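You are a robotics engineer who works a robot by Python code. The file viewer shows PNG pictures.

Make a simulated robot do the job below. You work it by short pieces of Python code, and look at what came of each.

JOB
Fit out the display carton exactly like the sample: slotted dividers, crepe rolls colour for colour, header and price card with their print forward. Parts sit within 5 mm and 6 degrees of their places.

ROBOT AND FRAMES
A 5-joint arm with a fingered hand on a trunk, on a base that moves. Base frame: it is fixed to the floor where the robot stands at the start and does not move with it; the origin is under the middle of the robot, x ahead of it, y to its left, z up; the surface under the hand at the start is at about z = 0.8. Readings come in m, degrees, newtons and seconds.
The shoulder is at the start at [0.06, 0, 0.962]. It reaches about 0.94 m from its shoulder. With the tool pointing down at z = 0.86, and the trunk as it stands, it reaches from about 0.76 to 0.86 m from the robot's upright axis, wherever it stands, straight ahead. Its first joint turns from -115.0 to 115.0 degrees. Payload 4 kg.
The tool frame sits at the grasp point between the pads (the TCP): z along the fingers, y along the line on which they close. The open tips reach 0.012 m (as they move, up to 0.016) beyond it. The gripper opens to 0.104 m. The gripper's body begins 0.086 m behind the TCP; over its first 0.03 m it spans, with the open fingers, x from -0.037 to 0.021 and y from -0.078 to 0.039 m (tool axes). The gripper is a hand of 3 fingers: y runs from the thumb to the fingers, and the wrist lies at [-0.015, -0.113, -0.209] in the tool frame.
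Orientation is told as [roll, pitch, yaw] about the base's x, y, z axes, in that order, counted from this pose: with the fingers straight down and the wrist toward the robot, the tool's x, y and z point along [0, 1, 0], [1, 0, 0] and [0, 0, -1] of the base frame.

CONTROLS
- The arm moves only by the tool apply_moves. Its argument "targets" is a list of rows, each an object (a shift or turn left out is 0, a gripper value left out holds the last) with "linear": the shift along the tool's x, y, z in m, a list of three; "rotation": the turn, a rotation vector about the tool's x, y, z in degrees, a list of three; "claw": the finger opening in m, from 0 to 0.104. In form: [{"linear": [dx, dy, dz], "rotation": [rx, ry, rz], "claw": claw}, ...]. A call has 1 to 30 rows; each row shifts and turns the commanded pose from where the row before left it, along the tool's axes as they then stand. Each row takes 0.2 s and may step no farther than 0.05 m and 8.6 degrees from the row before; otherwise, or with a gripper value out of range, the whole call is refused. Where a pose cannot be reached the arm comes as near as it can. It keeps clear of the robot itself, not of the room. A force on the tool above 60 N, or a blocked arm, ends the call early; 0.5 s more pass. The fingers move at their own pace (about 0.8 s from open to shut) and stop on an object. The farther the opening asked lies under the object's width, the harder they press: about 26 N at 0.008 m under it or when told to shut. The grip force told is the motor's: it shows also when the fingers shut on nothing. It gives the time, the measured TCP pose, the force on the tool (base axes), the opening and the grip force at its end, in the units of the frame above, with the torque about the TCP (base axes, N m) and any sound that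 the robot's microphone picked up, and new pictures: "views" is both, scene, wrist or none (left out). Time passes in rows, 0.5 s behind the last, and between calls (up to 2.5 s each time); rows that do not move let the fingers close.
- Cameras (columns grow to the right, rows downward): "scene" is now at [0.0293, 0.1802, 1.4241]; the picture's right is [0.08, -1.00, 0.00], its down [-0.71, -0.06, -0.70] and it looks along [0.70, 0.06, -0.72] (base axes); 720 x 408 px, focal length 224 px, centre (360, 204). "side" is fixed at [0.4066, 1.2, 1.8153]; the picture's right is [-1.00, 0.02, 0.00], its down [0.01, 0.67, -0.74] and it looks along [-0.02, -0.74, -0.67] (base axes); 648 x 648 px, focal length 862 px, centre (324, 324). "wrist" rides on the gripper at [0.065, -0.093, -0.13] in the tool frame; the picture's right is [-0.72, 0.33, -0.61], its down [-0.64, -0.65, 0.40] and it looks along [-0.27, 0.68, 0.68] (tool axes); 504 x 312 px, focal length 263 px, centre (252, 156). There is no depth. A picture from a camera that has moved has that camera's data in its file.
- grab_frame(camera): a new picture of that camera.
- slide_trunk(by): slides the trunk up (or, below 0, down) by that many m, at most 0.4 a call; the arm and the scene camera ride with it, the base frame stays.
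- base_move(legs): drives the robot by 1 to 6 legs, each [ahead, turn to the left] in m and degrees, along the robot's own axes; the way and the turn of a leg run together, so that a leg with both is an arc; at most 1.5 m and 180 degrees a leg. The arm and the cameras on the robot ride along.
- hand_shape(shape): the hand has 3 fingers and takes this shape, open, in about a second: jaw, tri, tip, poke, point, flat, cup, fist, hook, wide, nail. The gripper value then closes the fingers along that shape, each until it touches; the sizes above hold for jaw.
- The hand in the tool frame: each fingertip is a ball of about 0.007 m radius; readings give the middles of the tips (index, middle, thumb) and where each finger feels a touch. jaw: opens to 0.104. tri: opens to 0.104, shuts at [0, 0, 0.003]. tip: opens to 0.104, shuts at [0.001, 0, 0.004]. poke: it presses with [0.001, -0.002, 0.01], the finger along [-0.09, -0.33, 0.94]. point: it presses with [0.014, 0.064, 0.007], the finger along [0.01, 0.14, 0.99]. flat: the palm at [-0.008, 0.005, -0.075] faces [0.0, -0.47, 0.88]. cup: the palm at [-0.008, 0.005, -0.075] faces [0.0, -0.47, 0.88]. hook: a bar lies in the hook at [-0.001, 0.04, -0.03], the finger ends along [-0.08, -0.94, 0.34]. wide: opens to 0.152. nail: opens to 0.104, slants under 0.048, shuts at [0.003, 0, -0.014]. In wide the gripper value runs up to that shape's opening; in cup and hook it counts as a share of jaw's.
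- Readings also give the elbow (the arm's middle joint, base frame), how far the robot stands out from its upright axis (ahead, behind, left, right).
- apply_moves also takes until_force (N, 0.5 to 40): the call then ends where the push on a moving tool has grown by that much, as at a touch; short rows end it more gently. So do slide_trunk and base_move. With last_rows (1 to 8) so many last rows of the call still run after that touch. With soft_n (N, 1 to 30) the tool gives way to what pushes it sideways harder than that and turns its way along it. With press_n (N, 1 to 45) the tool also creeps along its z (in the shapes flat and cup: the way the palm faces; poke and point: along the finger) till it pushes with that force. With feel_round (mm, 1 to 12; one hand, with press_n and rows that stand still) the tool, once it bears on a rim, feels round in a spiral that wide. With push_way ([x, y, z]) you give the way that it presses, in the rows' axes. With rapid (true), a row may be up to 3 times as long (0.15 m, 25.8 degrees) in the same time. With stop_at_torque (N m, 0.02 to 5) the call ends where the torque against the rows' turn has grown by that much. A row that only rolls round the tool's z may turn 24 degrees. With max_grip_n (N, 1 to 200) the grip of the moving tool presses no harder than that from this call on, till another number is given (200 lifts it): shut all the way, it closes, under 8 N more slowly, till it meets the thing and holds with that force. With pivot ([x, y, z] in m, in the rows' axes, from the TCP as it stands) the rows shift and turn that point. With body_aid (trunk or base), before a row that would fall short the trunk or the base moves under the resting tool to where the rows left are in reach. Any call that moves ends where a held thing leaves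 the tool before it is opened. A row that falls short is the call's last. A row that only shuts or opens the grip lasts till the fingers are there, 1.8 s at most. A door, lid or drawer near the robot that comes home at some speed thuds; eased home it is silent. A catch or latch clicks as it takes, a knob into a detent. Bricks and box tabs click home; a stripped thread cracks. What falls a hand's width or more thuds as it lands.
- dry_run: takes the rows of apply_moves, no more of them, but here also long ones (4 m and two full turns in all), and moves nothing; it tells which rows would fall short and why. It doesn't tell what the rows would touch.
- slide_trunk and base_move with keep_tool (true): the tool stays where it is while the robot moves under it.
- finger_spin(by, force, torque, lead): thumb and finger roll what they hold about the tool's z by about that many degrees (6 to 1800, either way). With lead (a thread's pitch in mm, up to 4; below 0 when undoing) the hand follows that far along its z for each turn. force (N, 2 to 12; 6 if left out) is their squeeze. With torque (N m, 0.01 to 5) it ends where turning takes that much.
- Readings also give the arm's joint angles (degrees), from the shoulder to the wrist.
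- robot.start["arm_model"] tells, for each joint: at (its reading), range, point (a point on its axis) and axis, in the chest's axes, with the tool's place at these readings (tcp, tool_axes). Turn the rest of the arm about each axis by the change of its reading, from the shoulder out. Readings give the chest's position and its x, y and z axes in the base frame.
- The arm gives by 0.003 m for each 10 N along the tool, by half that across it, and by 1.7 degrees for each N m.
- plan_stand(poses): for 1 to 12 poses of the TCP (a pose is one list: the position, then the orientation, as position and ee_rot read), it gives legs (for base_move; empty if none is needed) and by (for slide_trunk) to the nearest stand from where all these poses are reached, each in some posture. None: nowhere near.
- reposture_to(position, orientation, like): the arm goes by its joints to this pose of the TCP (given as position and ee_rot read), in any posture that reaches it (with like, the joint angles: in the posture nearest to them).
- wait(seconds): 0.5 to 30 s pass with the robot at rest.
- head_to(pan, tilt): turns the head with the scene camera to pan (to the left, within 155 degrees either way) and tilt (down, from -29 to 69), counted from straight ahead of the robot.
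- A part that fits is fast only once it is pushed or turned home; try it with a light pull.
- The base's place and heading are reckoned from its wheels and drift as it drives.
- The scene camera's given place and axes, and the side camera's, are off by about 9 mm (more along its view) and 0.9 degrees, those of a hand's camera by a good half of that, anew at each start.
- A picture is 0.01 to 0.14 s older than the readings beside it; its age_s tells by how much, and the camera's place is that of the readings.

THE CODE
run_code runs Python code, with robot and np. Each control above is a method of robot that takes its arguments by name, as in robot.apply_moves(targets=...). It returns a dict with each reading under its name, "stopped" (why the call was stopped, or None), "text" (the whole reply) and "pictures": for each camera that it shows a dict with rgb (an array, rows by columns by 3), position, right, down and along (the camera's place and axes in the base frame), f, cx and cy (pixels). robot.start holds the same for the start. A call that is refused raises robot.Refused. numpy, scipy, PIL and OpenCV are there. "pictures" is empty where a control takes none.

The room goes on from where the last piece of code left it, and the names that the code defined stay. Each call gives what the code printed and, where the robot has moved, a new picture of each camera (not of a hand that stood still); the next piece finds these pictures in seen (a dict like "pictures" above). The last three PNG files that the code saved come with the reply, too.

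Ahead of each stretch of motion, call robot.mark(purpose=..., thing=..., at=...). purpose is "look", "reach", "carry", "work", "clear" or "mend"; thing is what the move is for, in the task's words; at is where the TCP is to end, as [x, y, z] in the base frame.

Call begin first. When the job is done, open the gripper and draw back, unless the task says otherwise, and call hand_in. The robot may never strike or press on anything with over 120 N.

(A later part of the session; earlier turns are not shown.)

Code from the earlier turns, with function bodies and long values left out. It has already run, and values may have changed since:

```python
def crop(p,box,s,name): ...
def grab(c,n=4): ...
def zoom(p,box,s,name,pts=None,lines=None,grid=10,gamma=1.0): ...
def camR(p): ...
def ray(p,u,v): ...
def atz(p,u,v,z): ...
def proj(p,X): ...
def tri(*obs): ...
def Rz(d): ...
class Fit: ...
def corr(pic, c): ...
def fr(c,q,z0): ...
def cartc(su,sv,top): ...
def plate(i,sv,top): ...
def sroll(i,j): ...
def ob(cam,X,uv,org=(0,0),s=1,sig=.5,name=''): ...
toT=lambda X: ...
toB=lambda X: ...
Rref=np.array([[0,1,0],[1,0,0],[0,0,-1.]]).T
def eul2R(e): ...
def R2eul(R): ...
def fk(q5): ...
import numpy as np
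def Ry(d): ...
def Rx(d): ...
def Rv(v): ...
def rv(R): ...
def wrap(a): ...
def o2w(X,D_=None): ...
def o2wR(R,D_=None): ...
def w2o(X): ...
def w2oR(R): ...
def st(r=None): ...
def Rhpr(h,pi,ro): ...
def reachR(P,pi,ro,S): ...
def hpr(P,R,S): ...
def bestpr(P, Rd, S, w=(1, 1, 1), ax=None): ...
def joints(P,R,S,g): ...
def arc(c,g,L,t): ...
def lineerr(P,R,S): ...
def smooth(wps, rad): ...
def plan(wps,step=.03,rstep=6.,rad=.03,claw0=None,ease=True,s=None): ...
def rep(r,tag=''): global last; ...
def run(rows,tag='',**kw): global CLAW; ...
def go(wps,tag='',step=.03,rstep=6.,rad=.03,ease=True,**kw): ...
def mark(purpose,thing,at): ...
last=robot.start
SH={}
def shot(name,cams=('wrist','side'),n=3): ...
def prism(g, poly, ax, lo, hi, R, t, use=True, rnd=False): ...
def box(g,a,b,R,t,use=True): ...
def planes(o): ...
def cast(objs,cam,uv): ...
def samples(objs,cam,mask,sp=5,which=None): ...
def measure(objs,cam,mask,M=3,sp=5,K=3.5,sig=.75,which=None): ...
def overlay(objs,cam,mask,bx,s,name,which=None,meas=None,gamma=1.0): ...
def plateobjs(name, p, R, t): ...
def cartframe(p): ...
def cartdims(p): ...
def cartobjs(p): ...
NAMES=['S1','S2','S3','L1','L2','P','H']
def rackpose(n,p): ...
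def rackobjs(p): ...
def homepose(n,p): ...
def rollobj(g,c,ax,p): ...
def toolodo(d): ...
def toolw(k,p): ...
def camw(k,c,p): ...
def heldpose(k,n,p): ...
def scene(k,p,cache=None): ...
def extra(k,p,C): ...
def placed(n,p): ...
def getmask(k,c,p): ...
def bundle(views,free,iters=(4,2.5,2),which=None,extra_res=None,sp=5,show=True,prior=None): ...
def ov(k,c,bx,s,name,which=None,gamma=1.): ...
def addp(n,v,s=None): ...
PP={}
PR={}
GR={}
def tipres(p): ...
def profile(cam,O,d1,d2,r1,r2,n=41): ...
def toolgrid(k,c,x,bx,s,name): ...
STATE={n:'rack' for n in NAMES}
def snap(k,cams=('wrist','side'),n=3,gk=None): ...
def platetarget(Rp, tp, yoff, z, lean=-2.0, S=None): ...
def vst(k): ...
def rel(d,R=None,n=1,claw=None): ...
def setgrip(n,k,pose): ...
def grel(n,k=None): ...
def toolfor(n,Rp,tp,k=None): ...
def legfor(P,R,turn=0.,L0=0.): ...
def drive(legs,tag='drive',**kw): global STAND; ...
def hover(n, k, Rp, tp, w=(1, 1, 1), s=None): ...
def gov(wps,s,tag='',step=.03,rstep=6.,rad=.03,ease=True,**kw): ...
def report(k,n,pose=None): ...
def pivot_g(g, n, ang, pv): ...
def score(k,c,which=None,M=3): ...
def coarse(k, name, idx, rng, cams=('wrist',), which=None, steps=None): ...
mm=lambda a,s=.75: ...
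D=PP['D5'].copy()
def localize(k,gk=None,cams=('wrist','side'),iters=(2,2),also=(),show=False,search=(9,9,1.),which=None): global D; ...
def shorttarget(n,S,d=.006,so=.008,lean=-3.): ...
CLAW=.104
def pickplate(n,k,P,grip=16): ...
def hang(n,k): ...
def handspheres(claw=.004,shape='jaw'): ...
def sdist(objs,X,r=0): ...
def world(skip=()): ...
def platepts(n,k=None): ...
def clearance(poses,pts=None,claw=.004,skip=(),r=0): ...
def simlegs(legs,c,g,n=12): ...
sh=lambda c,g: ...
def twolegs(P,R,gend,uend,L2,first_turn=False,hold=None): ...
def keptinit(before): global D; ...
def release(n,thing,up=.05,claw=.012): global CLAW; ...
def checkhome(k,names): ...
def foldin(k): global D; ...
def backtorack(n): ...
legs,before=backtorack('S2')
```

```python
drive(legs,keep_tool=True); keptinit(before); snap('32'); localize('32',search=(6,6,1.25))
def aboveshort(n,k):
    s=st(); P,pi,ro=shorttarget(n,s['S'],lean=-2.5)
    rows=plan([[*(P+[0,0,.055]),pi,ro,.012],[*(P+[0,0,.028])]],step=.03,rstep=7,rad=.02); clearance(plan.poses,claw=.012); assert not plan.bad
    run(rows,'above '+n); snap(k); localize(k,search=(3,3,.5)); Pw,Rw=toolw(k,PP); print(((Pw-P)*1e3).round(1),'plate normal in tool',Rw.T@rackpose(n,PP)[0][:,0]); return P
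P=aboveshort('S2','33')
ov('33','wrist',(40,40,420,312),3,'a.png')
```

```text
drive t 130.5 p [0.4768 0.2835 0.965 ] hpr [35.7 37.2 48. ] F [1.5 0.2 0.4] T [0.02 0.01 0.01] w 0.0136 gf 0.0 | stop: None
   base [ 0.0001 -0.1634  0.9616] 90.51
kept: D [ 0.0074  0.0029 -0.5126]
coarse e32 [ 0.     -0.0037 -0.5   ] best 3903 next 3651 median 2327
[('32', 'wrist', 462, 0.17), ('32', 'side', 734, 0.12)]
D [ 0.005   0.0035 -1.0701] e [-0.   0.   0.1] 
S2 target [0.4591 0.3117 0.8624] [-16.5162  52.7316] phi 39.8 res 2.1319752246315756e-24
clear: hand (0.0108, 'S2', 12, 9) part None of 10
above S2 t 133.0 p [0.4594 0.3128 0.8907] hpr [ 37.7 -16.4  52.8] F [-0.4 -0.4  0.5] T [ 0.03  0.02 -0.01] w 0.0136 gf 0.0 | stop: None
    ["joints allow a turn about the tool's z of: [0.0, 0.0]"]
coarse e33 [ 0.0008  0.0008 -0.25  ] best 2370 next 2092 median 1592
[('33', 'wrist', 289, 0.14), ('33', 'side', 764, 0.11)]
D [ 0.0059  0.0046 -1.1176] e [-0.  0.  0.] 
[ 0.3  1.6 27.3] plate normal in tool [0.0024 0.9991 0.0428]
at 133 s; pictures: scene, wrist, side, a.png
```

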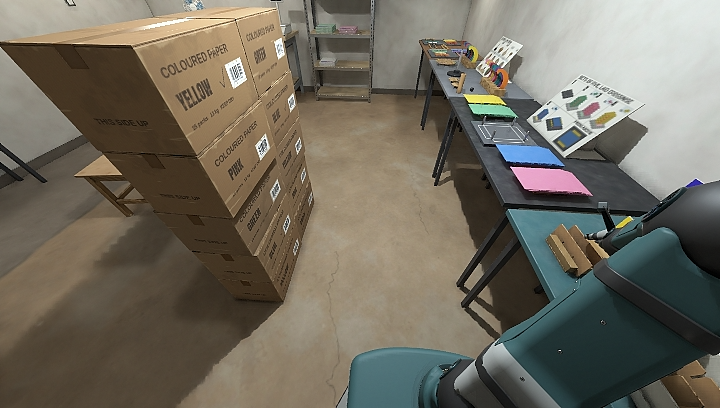

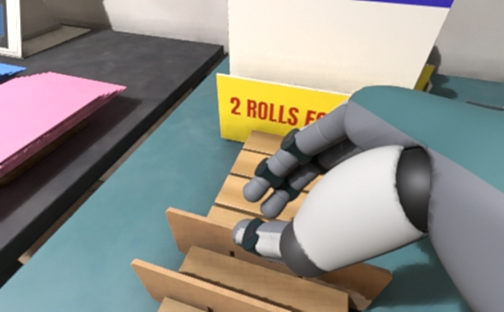

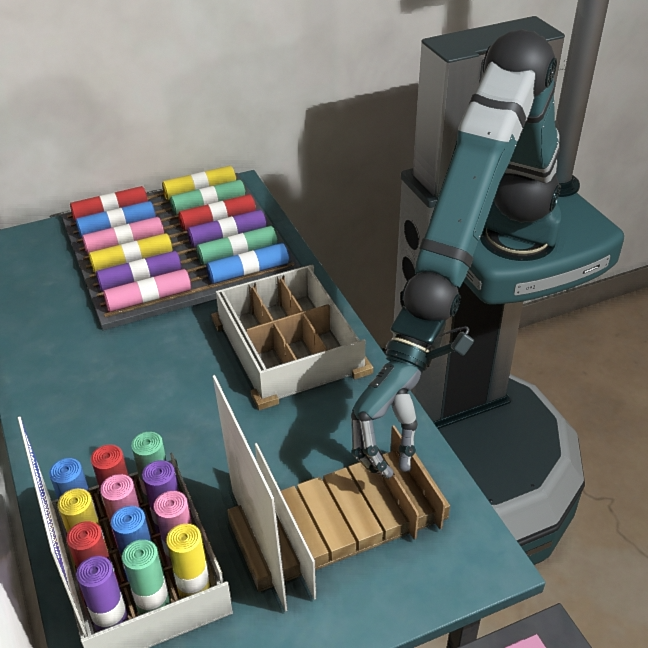

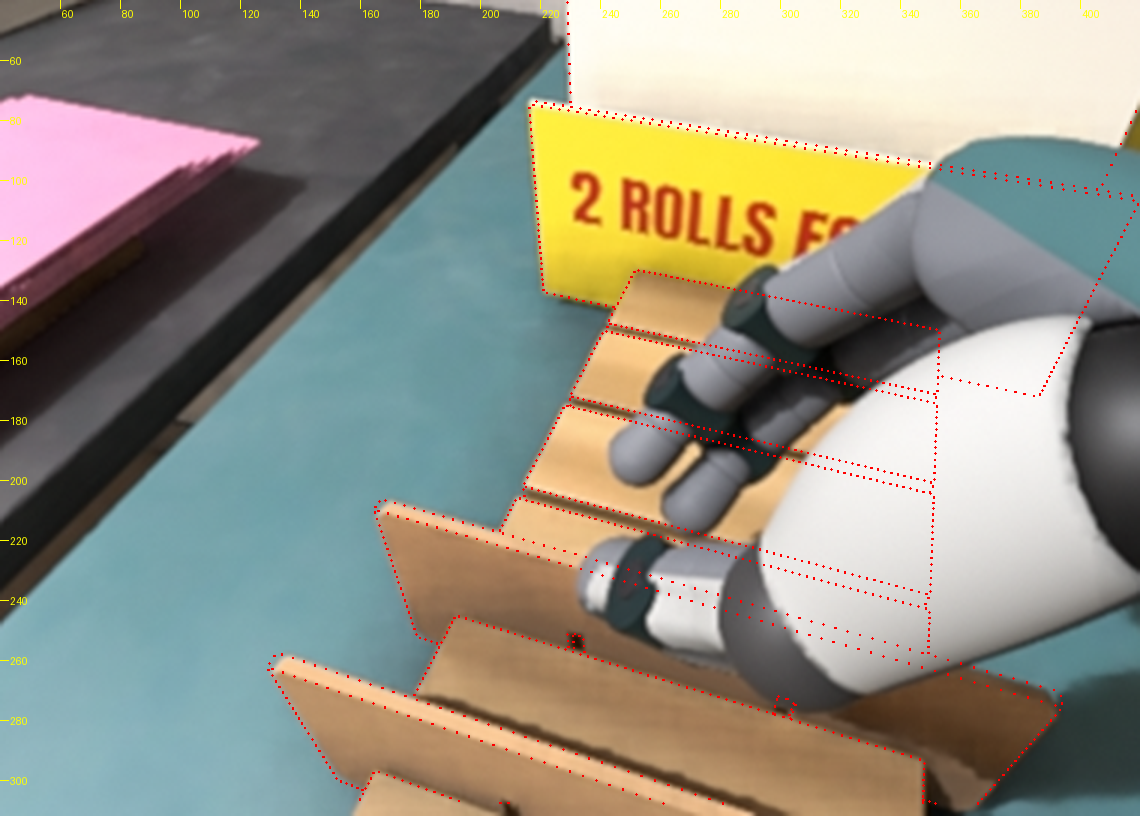

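```python
def carryshort(n,k):
    Rh,th=homepose(n,PP); mark('carry','short slotted divider',th+Rh@[0,.008,.055]); p0=st()['p']
    rows=plan([[*(p0+[0,0,.045])],[*(p0+[0,0,.085])],[.47,.29,.985,37,48]],step=.02,rstep=6.5,rad=.02); clearance(plan.poses[5:],platepts(n),skip=(n,)); assert not plan.bad
    run(rows,'lift, upright'); hang(n,k); print(last['fingertips'])
    P,R=toolfor(n,Rh,th+[0,0,.07],k); before=st()
    return twolegs(P,R,54.5,-.02,.32,hold=(before['p'],before['R'])),before
pickplate('S2','33',P)
legs,before=carryshort('S2','34')
ov('34','wrist',(100,120,420,312),3,'a.png',which='S2')
```

```text
down t 134.6 p [0.4585 0.3122 0.8623] hpr [ 37.7 -16.4  52.9] F [-1.   0.8  0.3] T [ 0.01 -0.   -0.01] w 0.0136 gf 0.0 | stop: None
    ["joints allow a turn about the tool's z of: [0.0, 0.0]"]
[('33a', 'wrist', 361, 0.12)]
off target [-0.9  0.6  0.6]
shut t 135.7 p [0.4585 0.3122 0.8625] hpr [ 37.7 -16.4  52.8] F [-0.2 -0.   0.4] T [-0.   -0.01  0.02] w 0.0007 gf 12.1 | stop: None
    ['mean force: [0.12, -0.07, 0.08]', 'touch: [[0.0058, -0.0002, 0.0049], -, [0.0002, -0.0033, 0.0029]]', "joints allow a turn about the tool's z of: [0.0, 0.0]"]
[[0.0052, 0.0052, 0.0049], [-0.0112, 0.0077, 0.0043], [0.0003, -0.0097, 0.0032]]
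clear: hand (0.0836, 'S1', 24, 0) part (0.0358, 'S1', 100, 2) of 8
lift, upright t 138.8 p [0.4716 0.289  0.9838] hpr [35.3 36.9 48. ] F [-0.3 -0.5 -0.4] T [-0.   -0.01  0.01] w 0.0002 gf 16.1 | stop: None
    ['touch: [[0.0065, 0.0018, 0.0032], [-0.0107, 0.0001, 0.0025], [0.0002, -0.0012, 0.0031]]', "joints allow a turn about the tool's z of: [0.0, 0.0]"]
[('34', 'wrist', 276, 0.18)]
gS2 [-0.003  -0.0001 -0.0018  0.5367  1.9267 -2.8341] +- [0.0002 0.0002 0.0005 0.5555 0.2795 0.2695]
[('34', 'wrist', 68, 0.1), ('34', 'side', 30, 0.93)]
S2 rel home mm [-23.  -51.3 148.6] deg [-34.29  42.4   -1.15] ends [array([-37.3, -63.9, 109.1]), array([ -8.7, -38.6, 188.1])]
[[0.0043, 0.0061, 0.0036], [-0.0123, 0.0055, 0.003], [0.0003, -0.0058, 0.0018]]
legs [[0.308, 19.946], [0.32, -55.543]] end [-0.02    0.4526  0.9616] 54.5 max u -0.008 joints [105.2   26.42  98.18   0.75  50.7    0.51]
held-tool joints [ 58.9  26.6  48.8  79.1 -13.    0.6] [103.9  42.2  74.2  88.9  45.8   0.7]
at 139 s; pictures: scene, wrist, side, a.png
```

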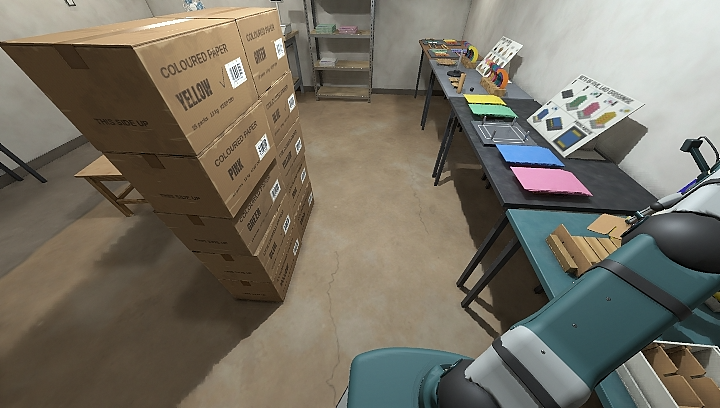

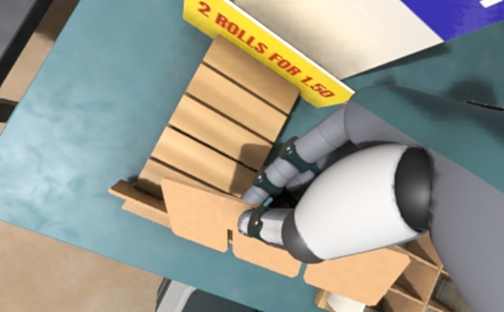

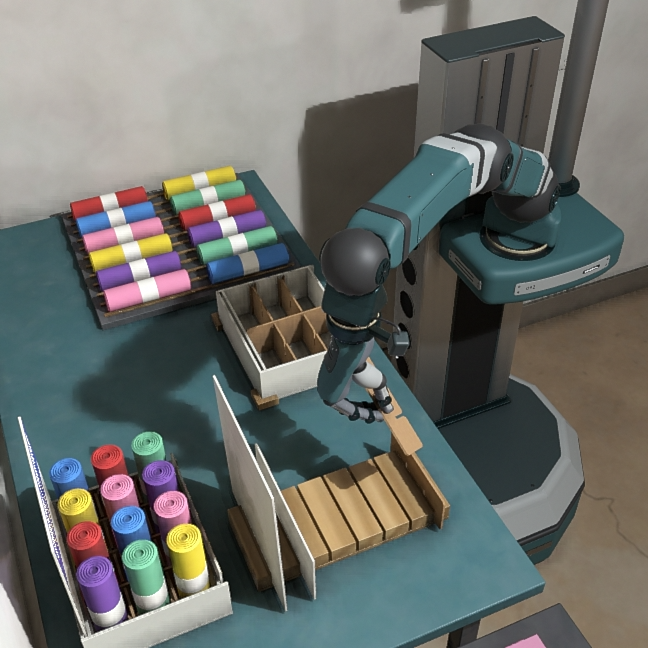

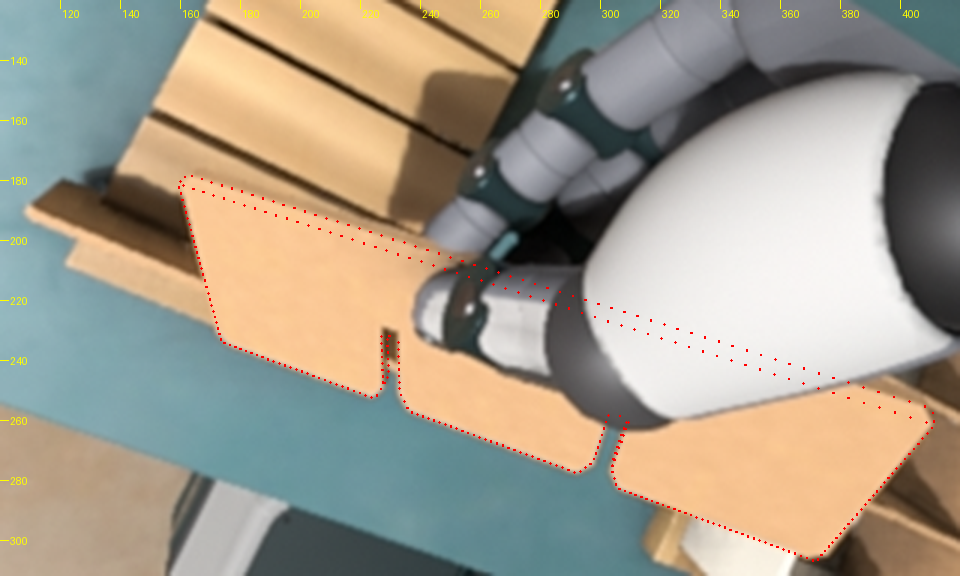

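```python
def fitgrip(k,n,search=5.,views=None,pin=np.array([0,0,.003]),sig=(.0007,.001,.001),inplane=None):
    gk='g'+SH[k].get('gk',n); R0_,t0=GR[n]; q=R0_.T@(pin-t0)   # pinch point in the plate, as first taken
    global heldpose
    if search:
        hp=heldpose; g0=PP[gk].copy(); PP['_r']=np.r_[g0[3:],0]
        def hp2(k_,n_,p):
            r=p['_r'][:3]; p2=dict(p); p2[gk]=np.r_[q-Rv(r)@q,r]; return hp(k_,n_,p2)
        heldpose=hp2
        try: coarse(k,'_r',(0,1,2),(np.arange(-(inplane or search*.6),(inplane or search*.6)+.01,.5),)+(np.arange(-search,search+.01,.5),)*2,cams=('wrist','side'),which=n)
        finally: heldpose=hp
        r=PP.pop('_r')[:3]; PP[gk]=np.r_[q-Rv(r)@q,r]
    ex=lambda p:(p[gk][:3]+Rv(p[gk][3:])@q-q)/np.array(sig)
    PR[gk]=(PP[gk].copy(),np.array([.01]*3+[5]*3))
    bundle(views or [(k,'wrist'),(k,'side')],[gk],iters=(2.5,2,2),which=n,extra_res=ex,sp=3); print('pinch shift mm',(ex(PP)*np.array(sig)*1e3).round(1))
PP['gS2']=np.zeros(6); fitgrip('34','S2')
ov('34','wrist',(140,160,420,312),4,'a.png',which='S2'); ov('34','side',(350,345,440,465),6,'b.png',which='S2')
```

```text
coarse _r [ 0.   4.5 -4. ] best 783 next 725 median 431
gS2 [-0.0044 -0.0002  0.0012  0.5928  4.3123 -2.8319] +- [0.0001 0.0001 0.0003 0.33   0.1652 0.1681]
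[('34', 'wrist', 127, 0.14), ('34', 'side', 51, 0.12)]
pinch shift mm [ 0.2 -0.9  1.1]
at 139 s; pictures: a.png, b.png
```

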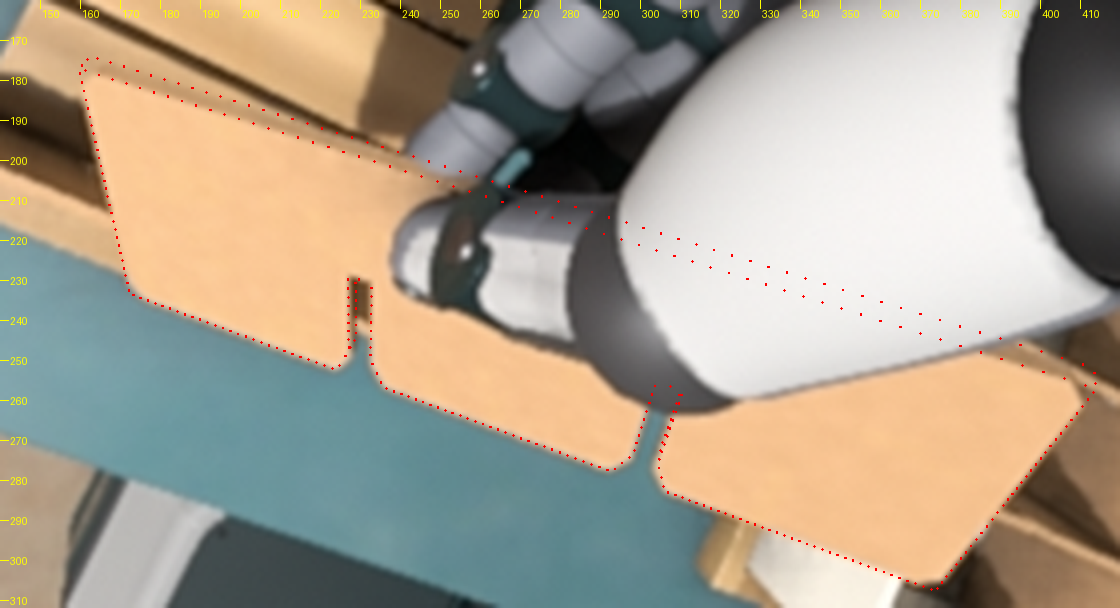

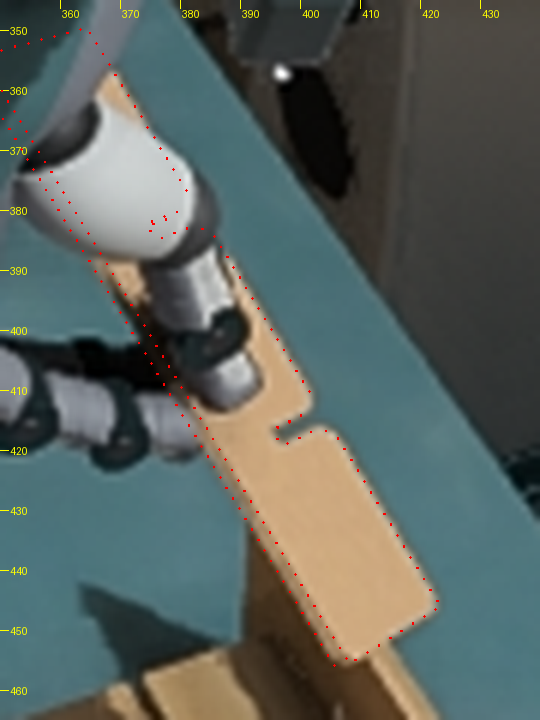

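```python
def slotpose(n):
    # home of a short divider, as the long ones really stand
    Rh,th=homepose(n,PP); a,b=PP['hL1'],PP['hL2']; return Rh@Rz(np.degrees((a[1]-b[1])/PP['pitch'])*.5),th+np.array([(a[0]+b[0])/2*0-.0003,(a[1]+b[1])/2,0])
def leftstand(n,k,k2,k3,gend=54.5,uend=-.02):
    Rh,th=slotpose(n); P,R=toolfor(n,Rh,th+[0,0,.07],k); before=st()
    legs=twolegs(P,R,gend,uend,.32,hold=(before['p'],before['R']))
    drive(legs,keep_tool=True); keptinit(before); snap(k2); localize(k2,search=(7,7,1.5))
    P,pi,ro,s=hover(n,k2,Rh,th+[0,0,.08],w=(.7,1,1.5),s=st())
    rows=plan([[*(P+[0,0,.025]),pi,ro],[*P]],step=.035,rad=.02); clearance(plan.poses,platepts(n,k2)); assert not plan.bad
    run(rows,'over carton'); snap(k3,gk=n+'c'); addp('g'+n+'c',PP['g'+n],[.002]*3+[2]*3); measureheld(n,k3)
EW=(np.zeros(6),np.array([.004]*3+[.1,.1,.3]))
def measureheld(n,k,search=2.5,pose=None):
    wh=tuple(['C','B','R']+[x for x in NAMES if x!=n])
    coarse(k,'e'+k,(0,1,2),(mm(4.5),mm(4.5),mm(1.5)),which=wh)
    bundle([(k,'wrist')],['e'+k],iters=(2,2),which=wh,prior={'e'+k:(np.zeros(6),np.array([.004,.004,.0007,.1,.1,.3]))},sp=3)
    fitgrip(k,n,search=search); report(k,n,pose or (slotpose(n) if n[0]=='S' else None))
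leftstand('S2','34','35','36')
ov('36','wrist',(80,100,430,312),4,'a.png'); ov('36','side',(210,250,380,400),5,'b.png')
```

```text
legs [[0.315, 19.716], [0.32, -55.313]] end [-0.02    0.4597  0.9616] 54.5 max u -0.008 joints [105.47  27.1   98.58  -2.18  48.89   0.51]
held-tool joints [ 58.9  27.2  49.   79.4 -13.7   0.6] [104.4  42.1  73.2  88.8  45.7   0.7]
drive t 153.8 p [0.4702 0.2926 0.9856] hpr [-26.9  37.2 -13.6] F [-0.5  0.3  0.2] T [ 0.04 -0.04 -0.01] w 0.0001 gf 15.5 | stop: None
    ['touch: [[0.0054, 0.0019, 0.0035], [-0.0106, 0.0018, 0.0034], [-0.0014, -0.0012, 0.0031]]']
   base [-0.027   0.4718  0.9621] 54.69
kept: D [ 0.0103 -0.0038 -0.5176]
coarse e35 [-0.001   0.0065  0.25  ] best 3848 next 3638 median 2166
[('35', 'wrist', 483, 0.22), ('35', 'side', 725, 0.12)]
D [ 0.0106  0.0001 -0.1936] e [0.  0.  0.6] 
target [ 0.4759 -0.0026  0.9404] -19.59 49.21 left error (in-plane, lean, yaw) [0.25 0.1  0.1 ]
clear: hand (0.0178, 'Cg1-1-1', 40, 18) part (0.0132, 'Cg111', 85, 15) of 19
over carton t 158.1 p [ 0.4746 -0.0041  0.9396] hpr [-50.8 -19.5  49.2] F [ 0.5  0.5 -0.8] T [0. 0. 0.] w 0.0003 gf 15.7 | stop: None
    ['touch: [[0.0058, 0.0021, 0.0034], [-0.0104, 0.0005, 0.0034], [-0.0006, -0.0021, 0.0029]]', "joints allow a turn about the tool's z of: [0.0, 0.0]"]
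coarse e36 [0.0023 0.     0.0015] best 1592 next 1573 median 1193
e36 [ 0.0028  0.0001  0.0003 -0.0233  0.0465 -0.0315] +- [0.0002 0.0002 0.0002 0.0758 0.0934 0.0582]
[('36', 'wrist', 276, 0.13)]
coarse _r [-1.  -1.5  0.5] best 935 next 855 median 746
gS2c [-0.0034 -0.0007  0.0011 -0.1     2.9173 -1.7061] +- [0.0003 0.0002 0.0005 0.4337 0.2341 0.2747]
[('36', 'wrist', 97, 0.16), ('36', 'side', 59, 0.23)]
pinch shift mm [-0.4 -0.7  1. ]
S2 rel home mm [ 2.2  1.3 79.3] deg [-0.5  -1.24  0.96] ends [array([ 0.9,  1.3, 78.6]), array([ 3.4,  1.3, 80. ])]
at 158 s; pictures: scene, wrist, side, a.png, b.png
```

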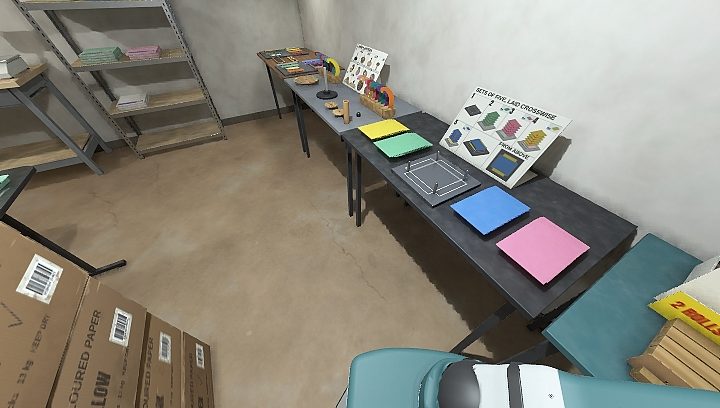

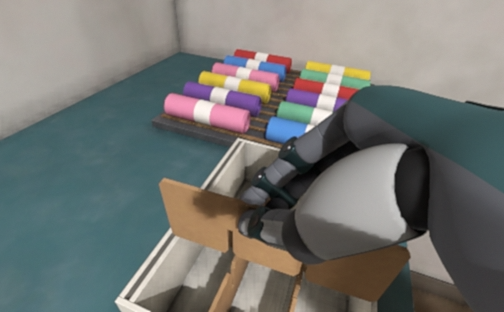

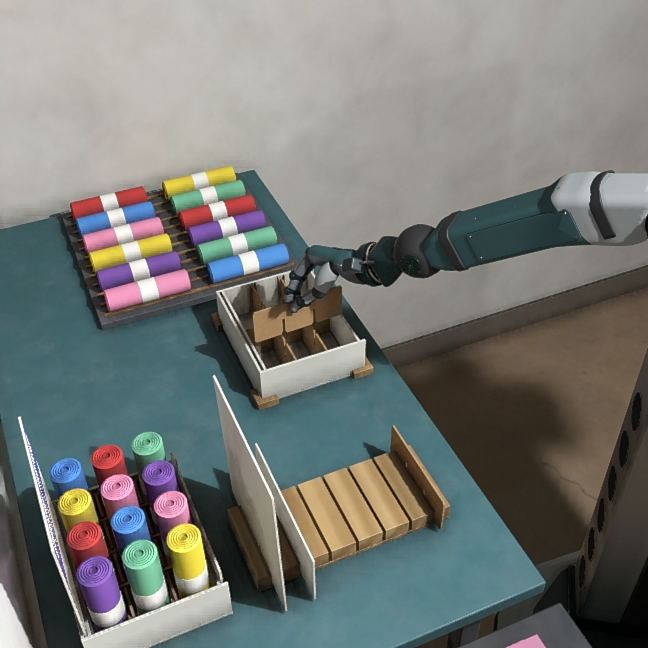

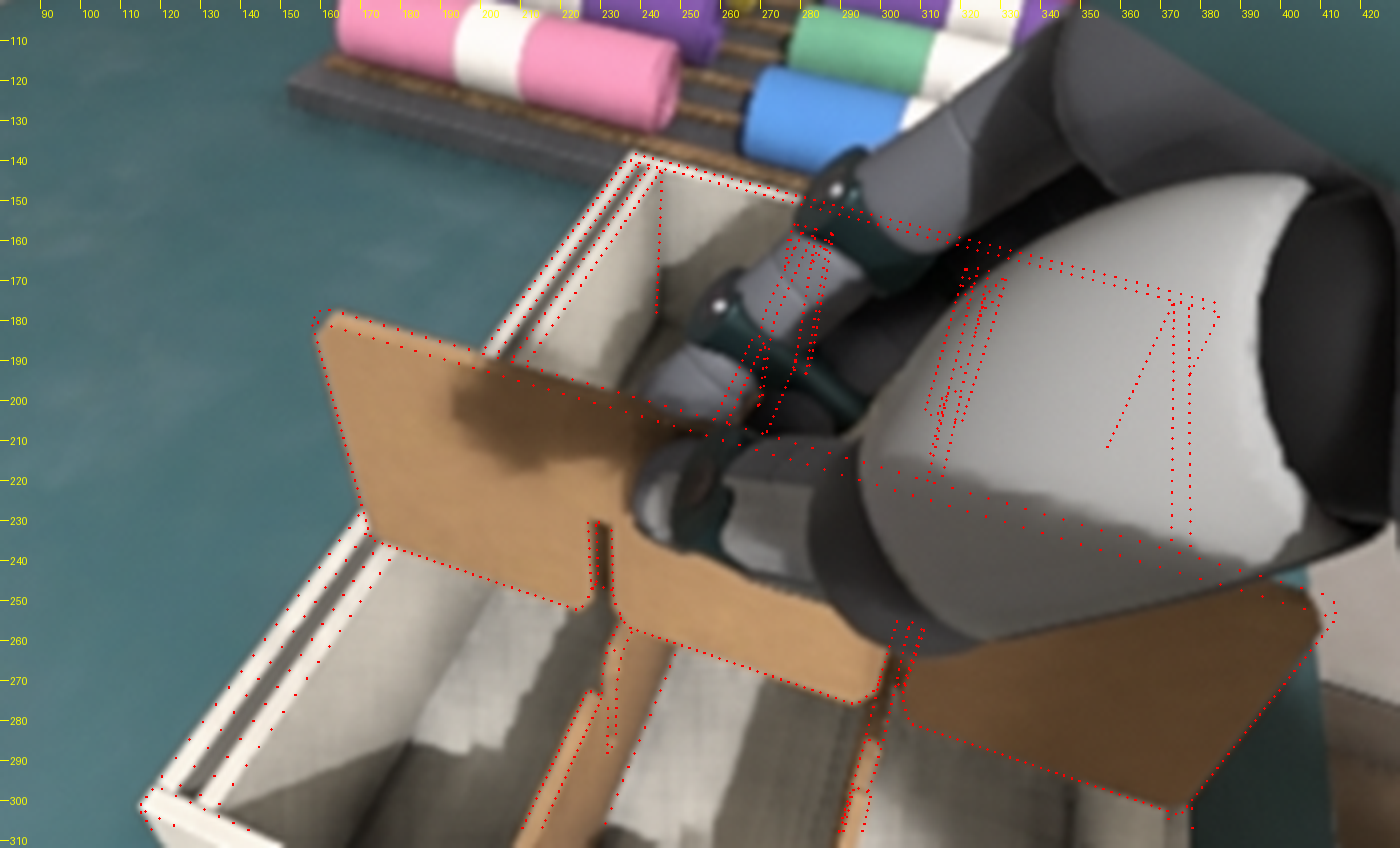

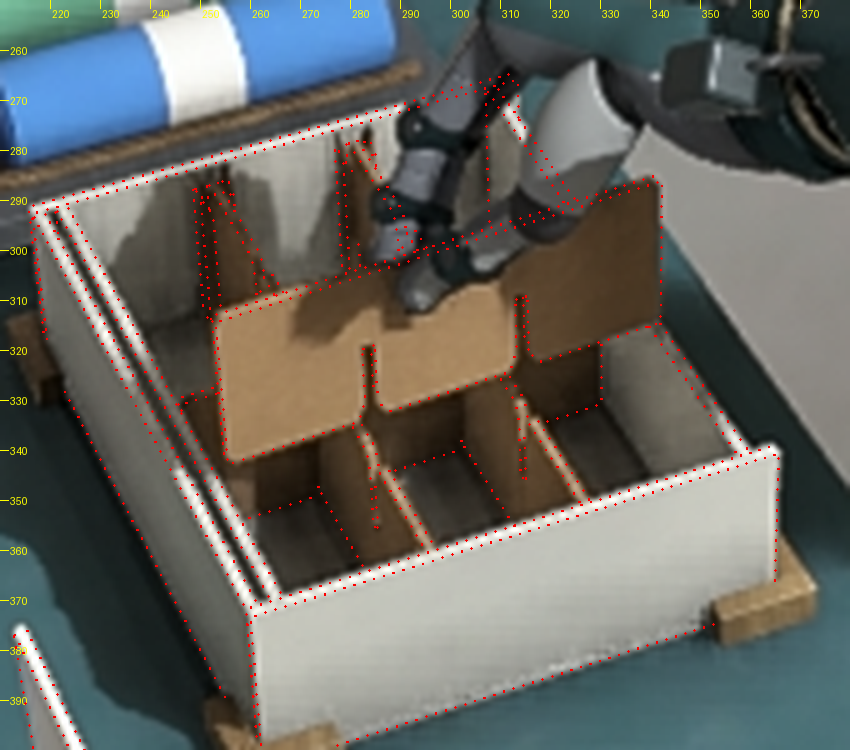

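```python
def seatshort(n,k,k2,k3):
    Rh,th=slotpose(n)
    P,pi,ro,s=hover(n,k,Rh,th+[0,0,.0685],w=(1,1,1.5))
    gov([[*P,pi,ro]],s,'hover',step=.012)
    snap(k2,gk=SH[k]['gk']); PP['e'+k2]=PP['e'+k].copy(); wh=tuple(['C','B']+[x for x in NAMES if x!=n])
    bundle([(k2,'wrist')],['e'+k2],iters=(3,2),which=wh,prior={'e'+k2:(np.zeros(6),np.array([.004,.004,.0007,.1,.1,.3]))},sp=3,show=False)
    fitgrip(k2,n,search=None,views=[(k,'wrist'),(k,'side'),(k2,'wrist'),(k2,'side')]); report(k2,n,(Rh,th))
    Rp,tp=heldpose(k2,n,PP); d=th-tp; Pw,Rw=toolw(k2,PP)
    if np.abs(d[:2]).max()>.0025 or np.abs(rv(Rh.T@Rp)).max()>1.5: print('not lowered'); return
    run(rel([d[0],d[1],-.002],Rw,1)+rel([0,0,d[2]+.002-.0015],Rw,14),'insert',until_force=4)
    snap(k3,gk=SH[k]['gk']); PP['e'+k3]=PP['e'+k2].copy(); report(k3,n,(Rh,th))
seatshort('S2','36','37','38')
ov('38','wrist',(80,80,430,312),4,'a.png')
```

```text
target [ 0.4759 -0.0031  0.929 ] -18.84 50.68 left error (in-plane, lean, yaw) [0.05 0.04 0.04]
hover t 158.8 p [ 0.4739 -0.0013  0.9277] hpr [-50.7 -19.1  50.8] F [-0.1 -0.1  0.5] T [ 0.01  0.02 -0.01] w 0.0003 gf 15.7 | stop: None
    ['touch: [[0.0061, 0.0015, 0.0031], [-0.0098, 0.0012, 0.0034], [0.0, -0.0019, 0.0036]]', "joints allow a turn about the tool's z of: [0.0, 0.0]"]
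[('37', 'wrist', 305, 0.13)]
gS2c [-0.0037 -0.0008  0.0012 -0.2286  3.4535 -1.8284] +- [0.0002 0.0002 0.0004 0.3366 0.1956 0.2214]
[('36', 'wrist', 98, 0.22), ('36', 'side', 59, 0.23), ('37', 'wrist', 91, 0.29), ('37', 'side', 63, 0.23)]
pinch shift mm [-0.1 -0.6  1. ]
S2 rel home mm [ 0.2  0.7 68.1] deg [0.02 0.38 0.01] ends [array([ 0.2,  0.7, 68.1]), array([ 0.2,  0.7, 68. ])]
insert t 162.1 p [ 0.4744 -0.0018  0.8617] hpr [-50.8 -19.1  50.7] F [-0.4  0.6  1.2] T [-0.04  0.01  0.01] w 0.0003 gf 15.9 | stop: None
    ['touch: [[0.0056, 0.0024, 0.0027], [-0.0104, 0.0007, 0.0025], [0.0004, -0.0026, 0.0028]]', "joints allow a turn about the tool's z of: [0.0, 0.0]"]
S2 rel home mm [-0.7  1.3  0.7] deg [0.05 0.35 0.1 ] ends [array([-0.8,  1.3,  0.7]), array([-0.6,  1.3,  0.6])]
at 162 s; pictures: scene, wrist, side, a.png
```

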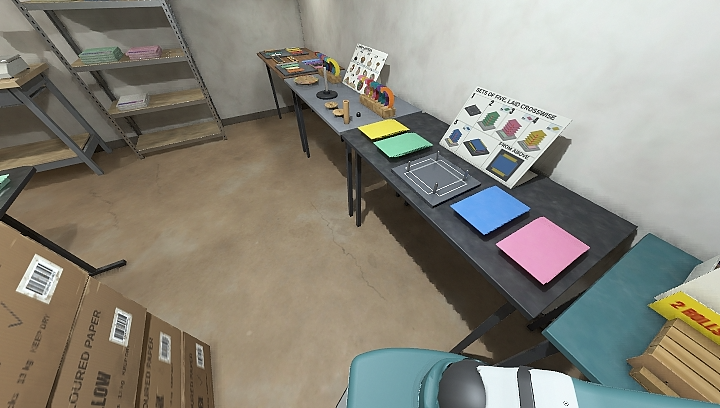

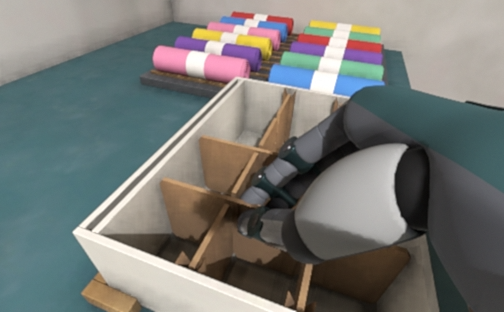

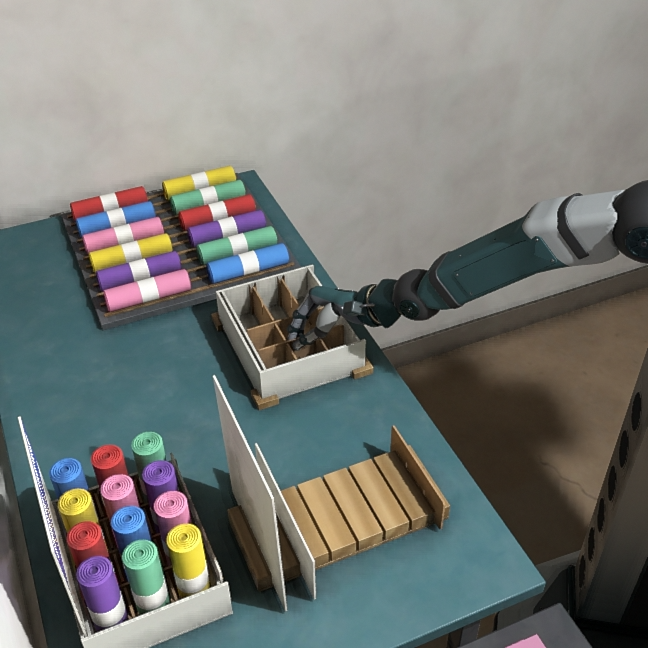

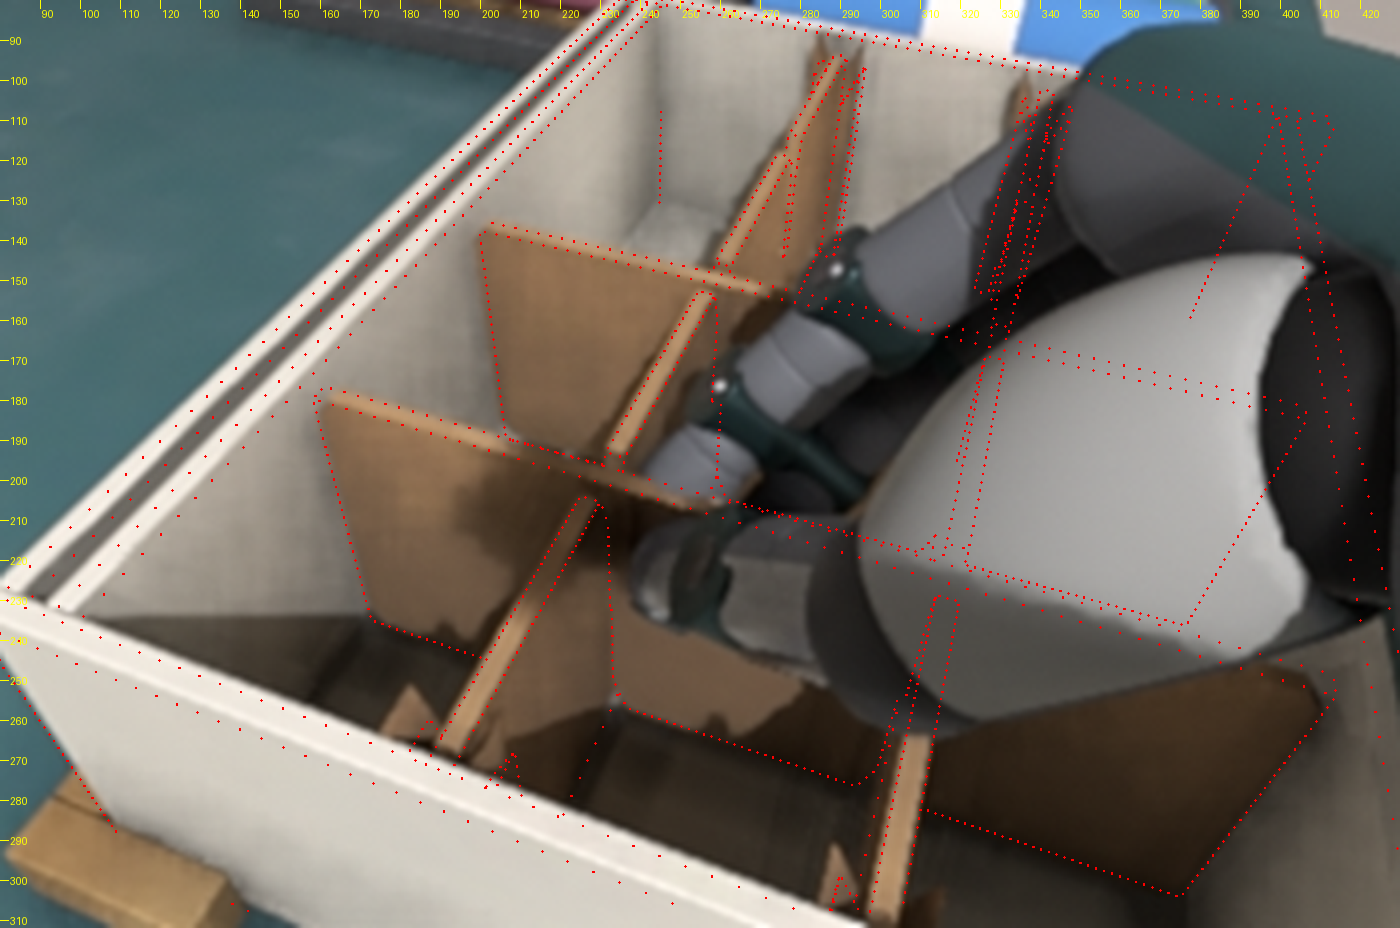

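```python
def releaseback(n,nxt,phi):
    global CLAW
    s=st(); mark('clear','short slotted divider',s['p']+[0,0,.04]); CLAW=.012
    STATE[n]='home'; addp('h'+n,np.zeros(6),[.0015,.002,.001,.5,1,1.])
    run([dict(claw=.012),dict(claw=.012)]+plan([[*(s['p']+[0,0,.04])]],step=.02),'release'); k='r'+n; snap(k); 
    Rp,tp=rackpose(nxt,PP); P=tp+Rp@[.0008,.008,PP['hd']-.006]; R=Rp@Ry(-2.5)@Rx(phi)@Rref; mark('reach','short slotted divider',P)
    rows=plan([[.47,.04,.95,-5,40],[.45,.29,.965,37,-14]],step=.04,rstep=7,rad=.05); clearance(plan.poses,claw=.012); assert not plan.bad
    run(rows,'upright'); before=st()
    return twolegs(P,R,90.5,-.02,-.32,first_turn=True,hold=(before['p'],before['R'])),before
legs,before=releaseback('S2','S1',39)
```

```text
release t 164.5 p [ 0.4733 -0.002   0.8979] hpr [-50.8 -18.9  50.6] F [-0.2  0.7  0.2] T [ 0.01 -0.    0.03] w 0.0113 gf 0.0 | stop: None
    ["joints allow a turn about the tool's z of: [0.0, 0.0]"]
clear: hand (0.0105, 'Cg1-11', 29, 0) part None of 16
upright t 168.2 p [0.4496 0.2908 0.9661] hpr [-27.5  37.2 -14.1] F [ 0.1 -0.3 -0.3] T [ 0.02 -0.01  0.  ] w 0.0113 gf 0.1 | stop: None
    ["joints allow a turn about the tool's z of: [0.0, 0.0]"]
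legs [[-0.32, 53.099], [-0.312, -18.24]] end [-0.02   -0.1457  0.9621] 90.5 max u -0.02 joints [ 51.95  21.29 120.08 -14.75  51.58   0.41]
held-tool joints [ 55.4  27.9  51.1  77.3 -11.1   0.6] [103.7  42.6  75.   86.4  48.5   0.7]
at 168 s; pictures: scene, wrist, side
```

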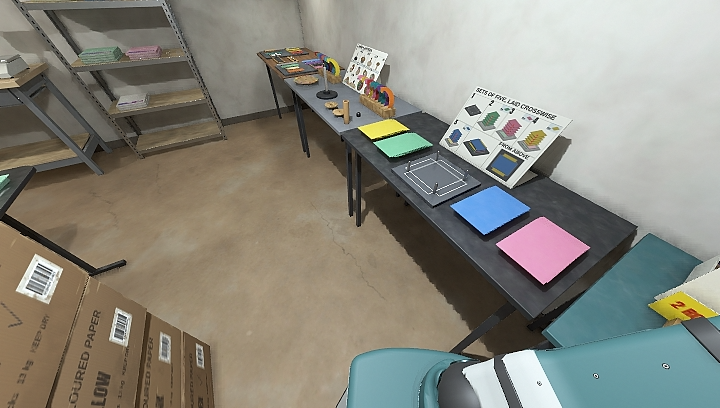

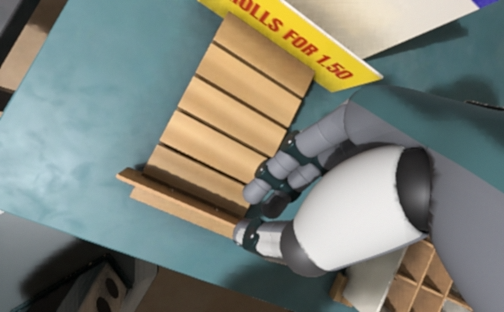

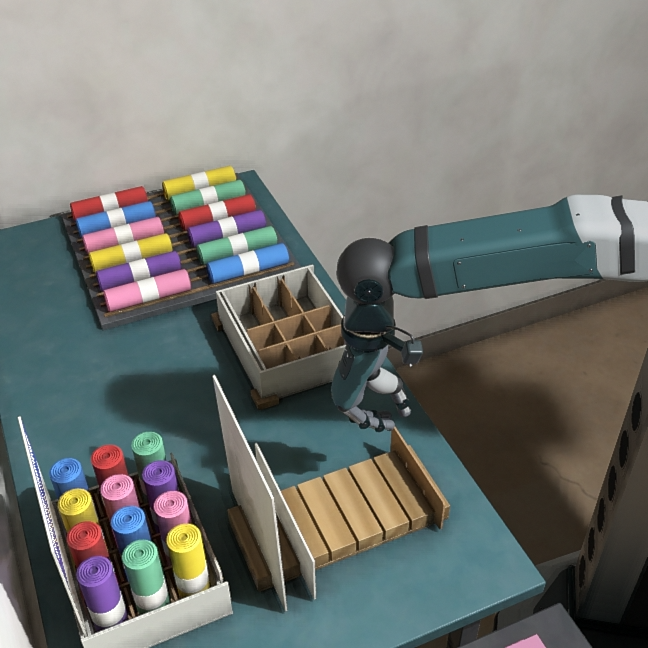

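```python
drive(legs,keep_tool=True); keptinit(before); snap('39'); localize('39',search=(7,7,1.5))
P=aboveshort('S1','40')
ov('40','wrist',(100,60,420,312),3,'a.png')
```

```text
drive t 182.8 p [0.4563 0.2788 0.9664] hpr [35.2 37.2 48.7] F [ 0.3 -0.5  0.6] T [-0.02 -0.02 -0.03] w 0.0113 gf 0.1 | stop: None
   base [-0.0093 -0.1544  0.9616] 90.93
kept: D [0.0049 0.0104 0.0252]
coarse e39 [ 0.0035 -0.007  -1.25  ] best 3372 next 3250 median 2059
[('39', 'wrist', 458, 0.13), ('39', 'side', 772, 0.14)]
D [ 0.0058  0.0023 -0.5293] e [ 0.  -0.  -0.2] 
S1 target [0.419  0.3119 0.8624] [-18.1934  55.5115] phi 42.6 res 1.0373867702875231e-22
clear: hand (0.0106, 'S1', 12, 9) part None of 10
above S1 t 185.2 p [0.418  0.3122 0.8895] hpr [ 39.4 -18.3  55.3] F [-0.4  0.2  0. ] T [ 0.03 -0.01  0.  ] w 0.0113 gf 0.1 | stop: None
    ["joints allow a turn about the tool's z of: [0.0, 0.0]"]
coarse e40 [0.0023 0.0008 0.    ] best 2249 next 2051 median 1506
[('40', 'wrist', 269, 0.15), ('40', 'side', 836, 0.14)]
D [ 0.0076  0.0035 -0.5825] e [ 0.  -0.   0.2] 
[ 0.6  0.9 26.7] plate normal in tool [-0.0032  0.999   0.0446]
at 185 s; pictures: scene, wrist, side, a.png
```

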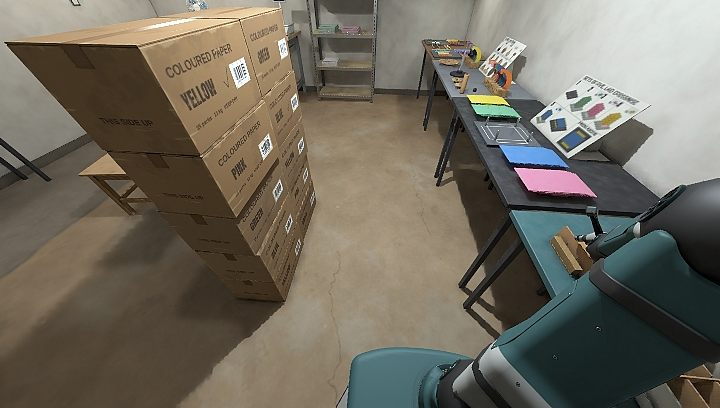

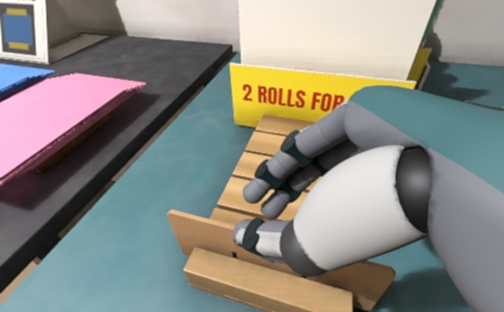

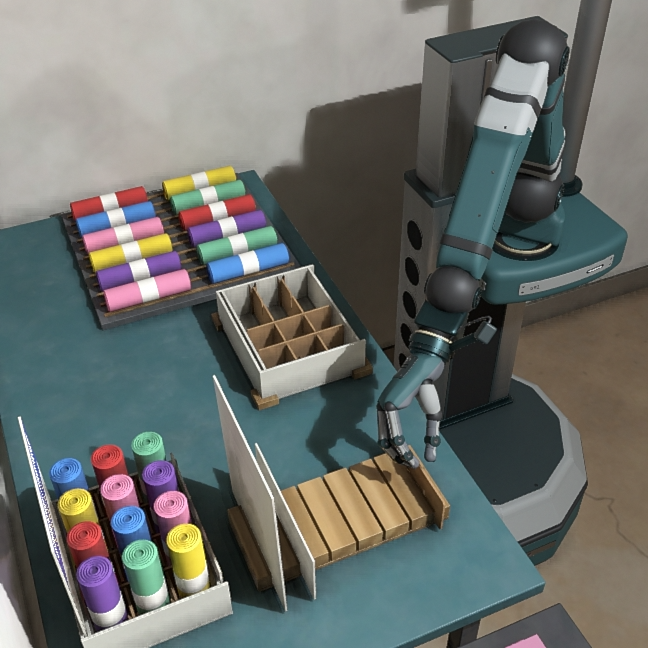

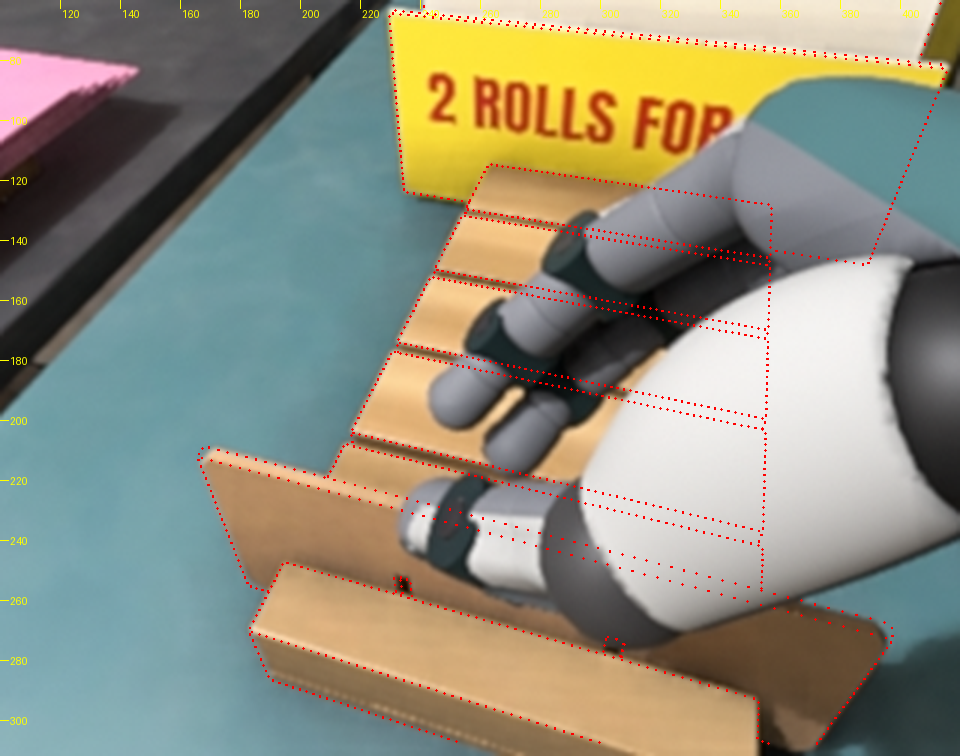

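```python
def hang(n,k):
    STATE[n]='held'; snap(k)
    bundle([(k,'wrist')],['e'+k],iters=(3,2),which=tuple(['C','B']+[x for x in NAMES if x!=n]),prior={'e'+k:(np.zeros(6),np.array([.0015]*3+[.1]*3))},show=False)
    fitgrip(k,n,search=6)
pickplate('S1','40',P+[0.0003,-.0005,-.0003])
legs,before=carryshort('S1','41')
ov('41','wrist',(140,160,430,312),4,'a.png',which='S1'); ov('41','side',(340,345,440,465),5,'b.png',which='S1')
```

```text
down t 186.8 p [0.4203 0.3112 0.864 ] hpr [ 39.2 -18.1  55.5] F [ 0.4 -0.2  0.2] T [0.02 0.02 0.03] w 0.0113 gf 0.0 | stop: None
    ["joints allow a turn about the tool's z of: [0.0, 0.0]"]
[('40a', 'wrist', 308, 0.14)]
off target [0.7 0.6 0.8]
shut t 187.8 p [0.4201 0.3113 0.8638] hpr [ 39.2 -18.1  55.5] F [ 0.2 -0.1  0.1] T [-0.01 -0.03  0.02] w 0.0 gf 16.0 | stop: None
    ['mean force: [0.07, 0.19, 0.01]', 'touch: [[0.0065, 0.0009, 0.0035], [-0.0108, 0.0008, 0.0034], [-0.0002, -0.0023, 0.003]]', "joints allow a turn about the tool's z of: [0.0, 0.0]"]
[[0.0062, 0.006, 0.0037], [-0.0106, 0.0055, 0.0032], [-0.0002, -0.0083, 0.0027]]
clear: hand (9, None, None, 0) part (0.0617, 'B-3', 100, 0) of 9
lift, upright t 191.1 p [0.4715 0.2903 0.9849] hpr [34.8 37.  48. ] F [ 0.2  1.  -1.2] T [0.04 0.03 0.  ] w 0.0 gf 15.7 | stop: None
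    ['touch: [[0.0059, 0.0024, 0.0034], [-0.0113, 0.0015, 0.0032], [0.0002, -0.0016, 0.0031]]', "joints allow a turn about the tool's z of: [0.0, 0.0]"]
[('41', 'wrist', 436, 0.18)]
coarse _r [0.9 1.  0. ] best 674 next 652 median 418
gS1 [-0.0007  0.0007 -0.0007  0.9664  1.0082 -0.1791] +- [0.0002 0.0002 0.0005 0.4419 0.1974 0.2203]
[('41', 'wrist', 86, 0.19), ('41', 'side', 42, 0.21)]
pinch shift mm [ 0.3 -0.2 -0.6]
[[0.0056, 0.0063, 0.0023], [-0.0106, 0.0055, 0.0032], [-0.0001, -0.0066, 0.0011]]
legs [[0.215, 21.714], [0.32, -57.784]] end [-0.02    0.3634  0.9616] 54.5 max u -0.013 joints [106.24  28.23  96.31  -0.11  53.34   0.52]
held-tool joints [59.4 20.7 44.1 76.6 -3.3  0.6] [97.5 44.8 82.7 91.1 46.3  0.7]
at 191 s; pictures: scene, wrist, side, a.png, b.png
```

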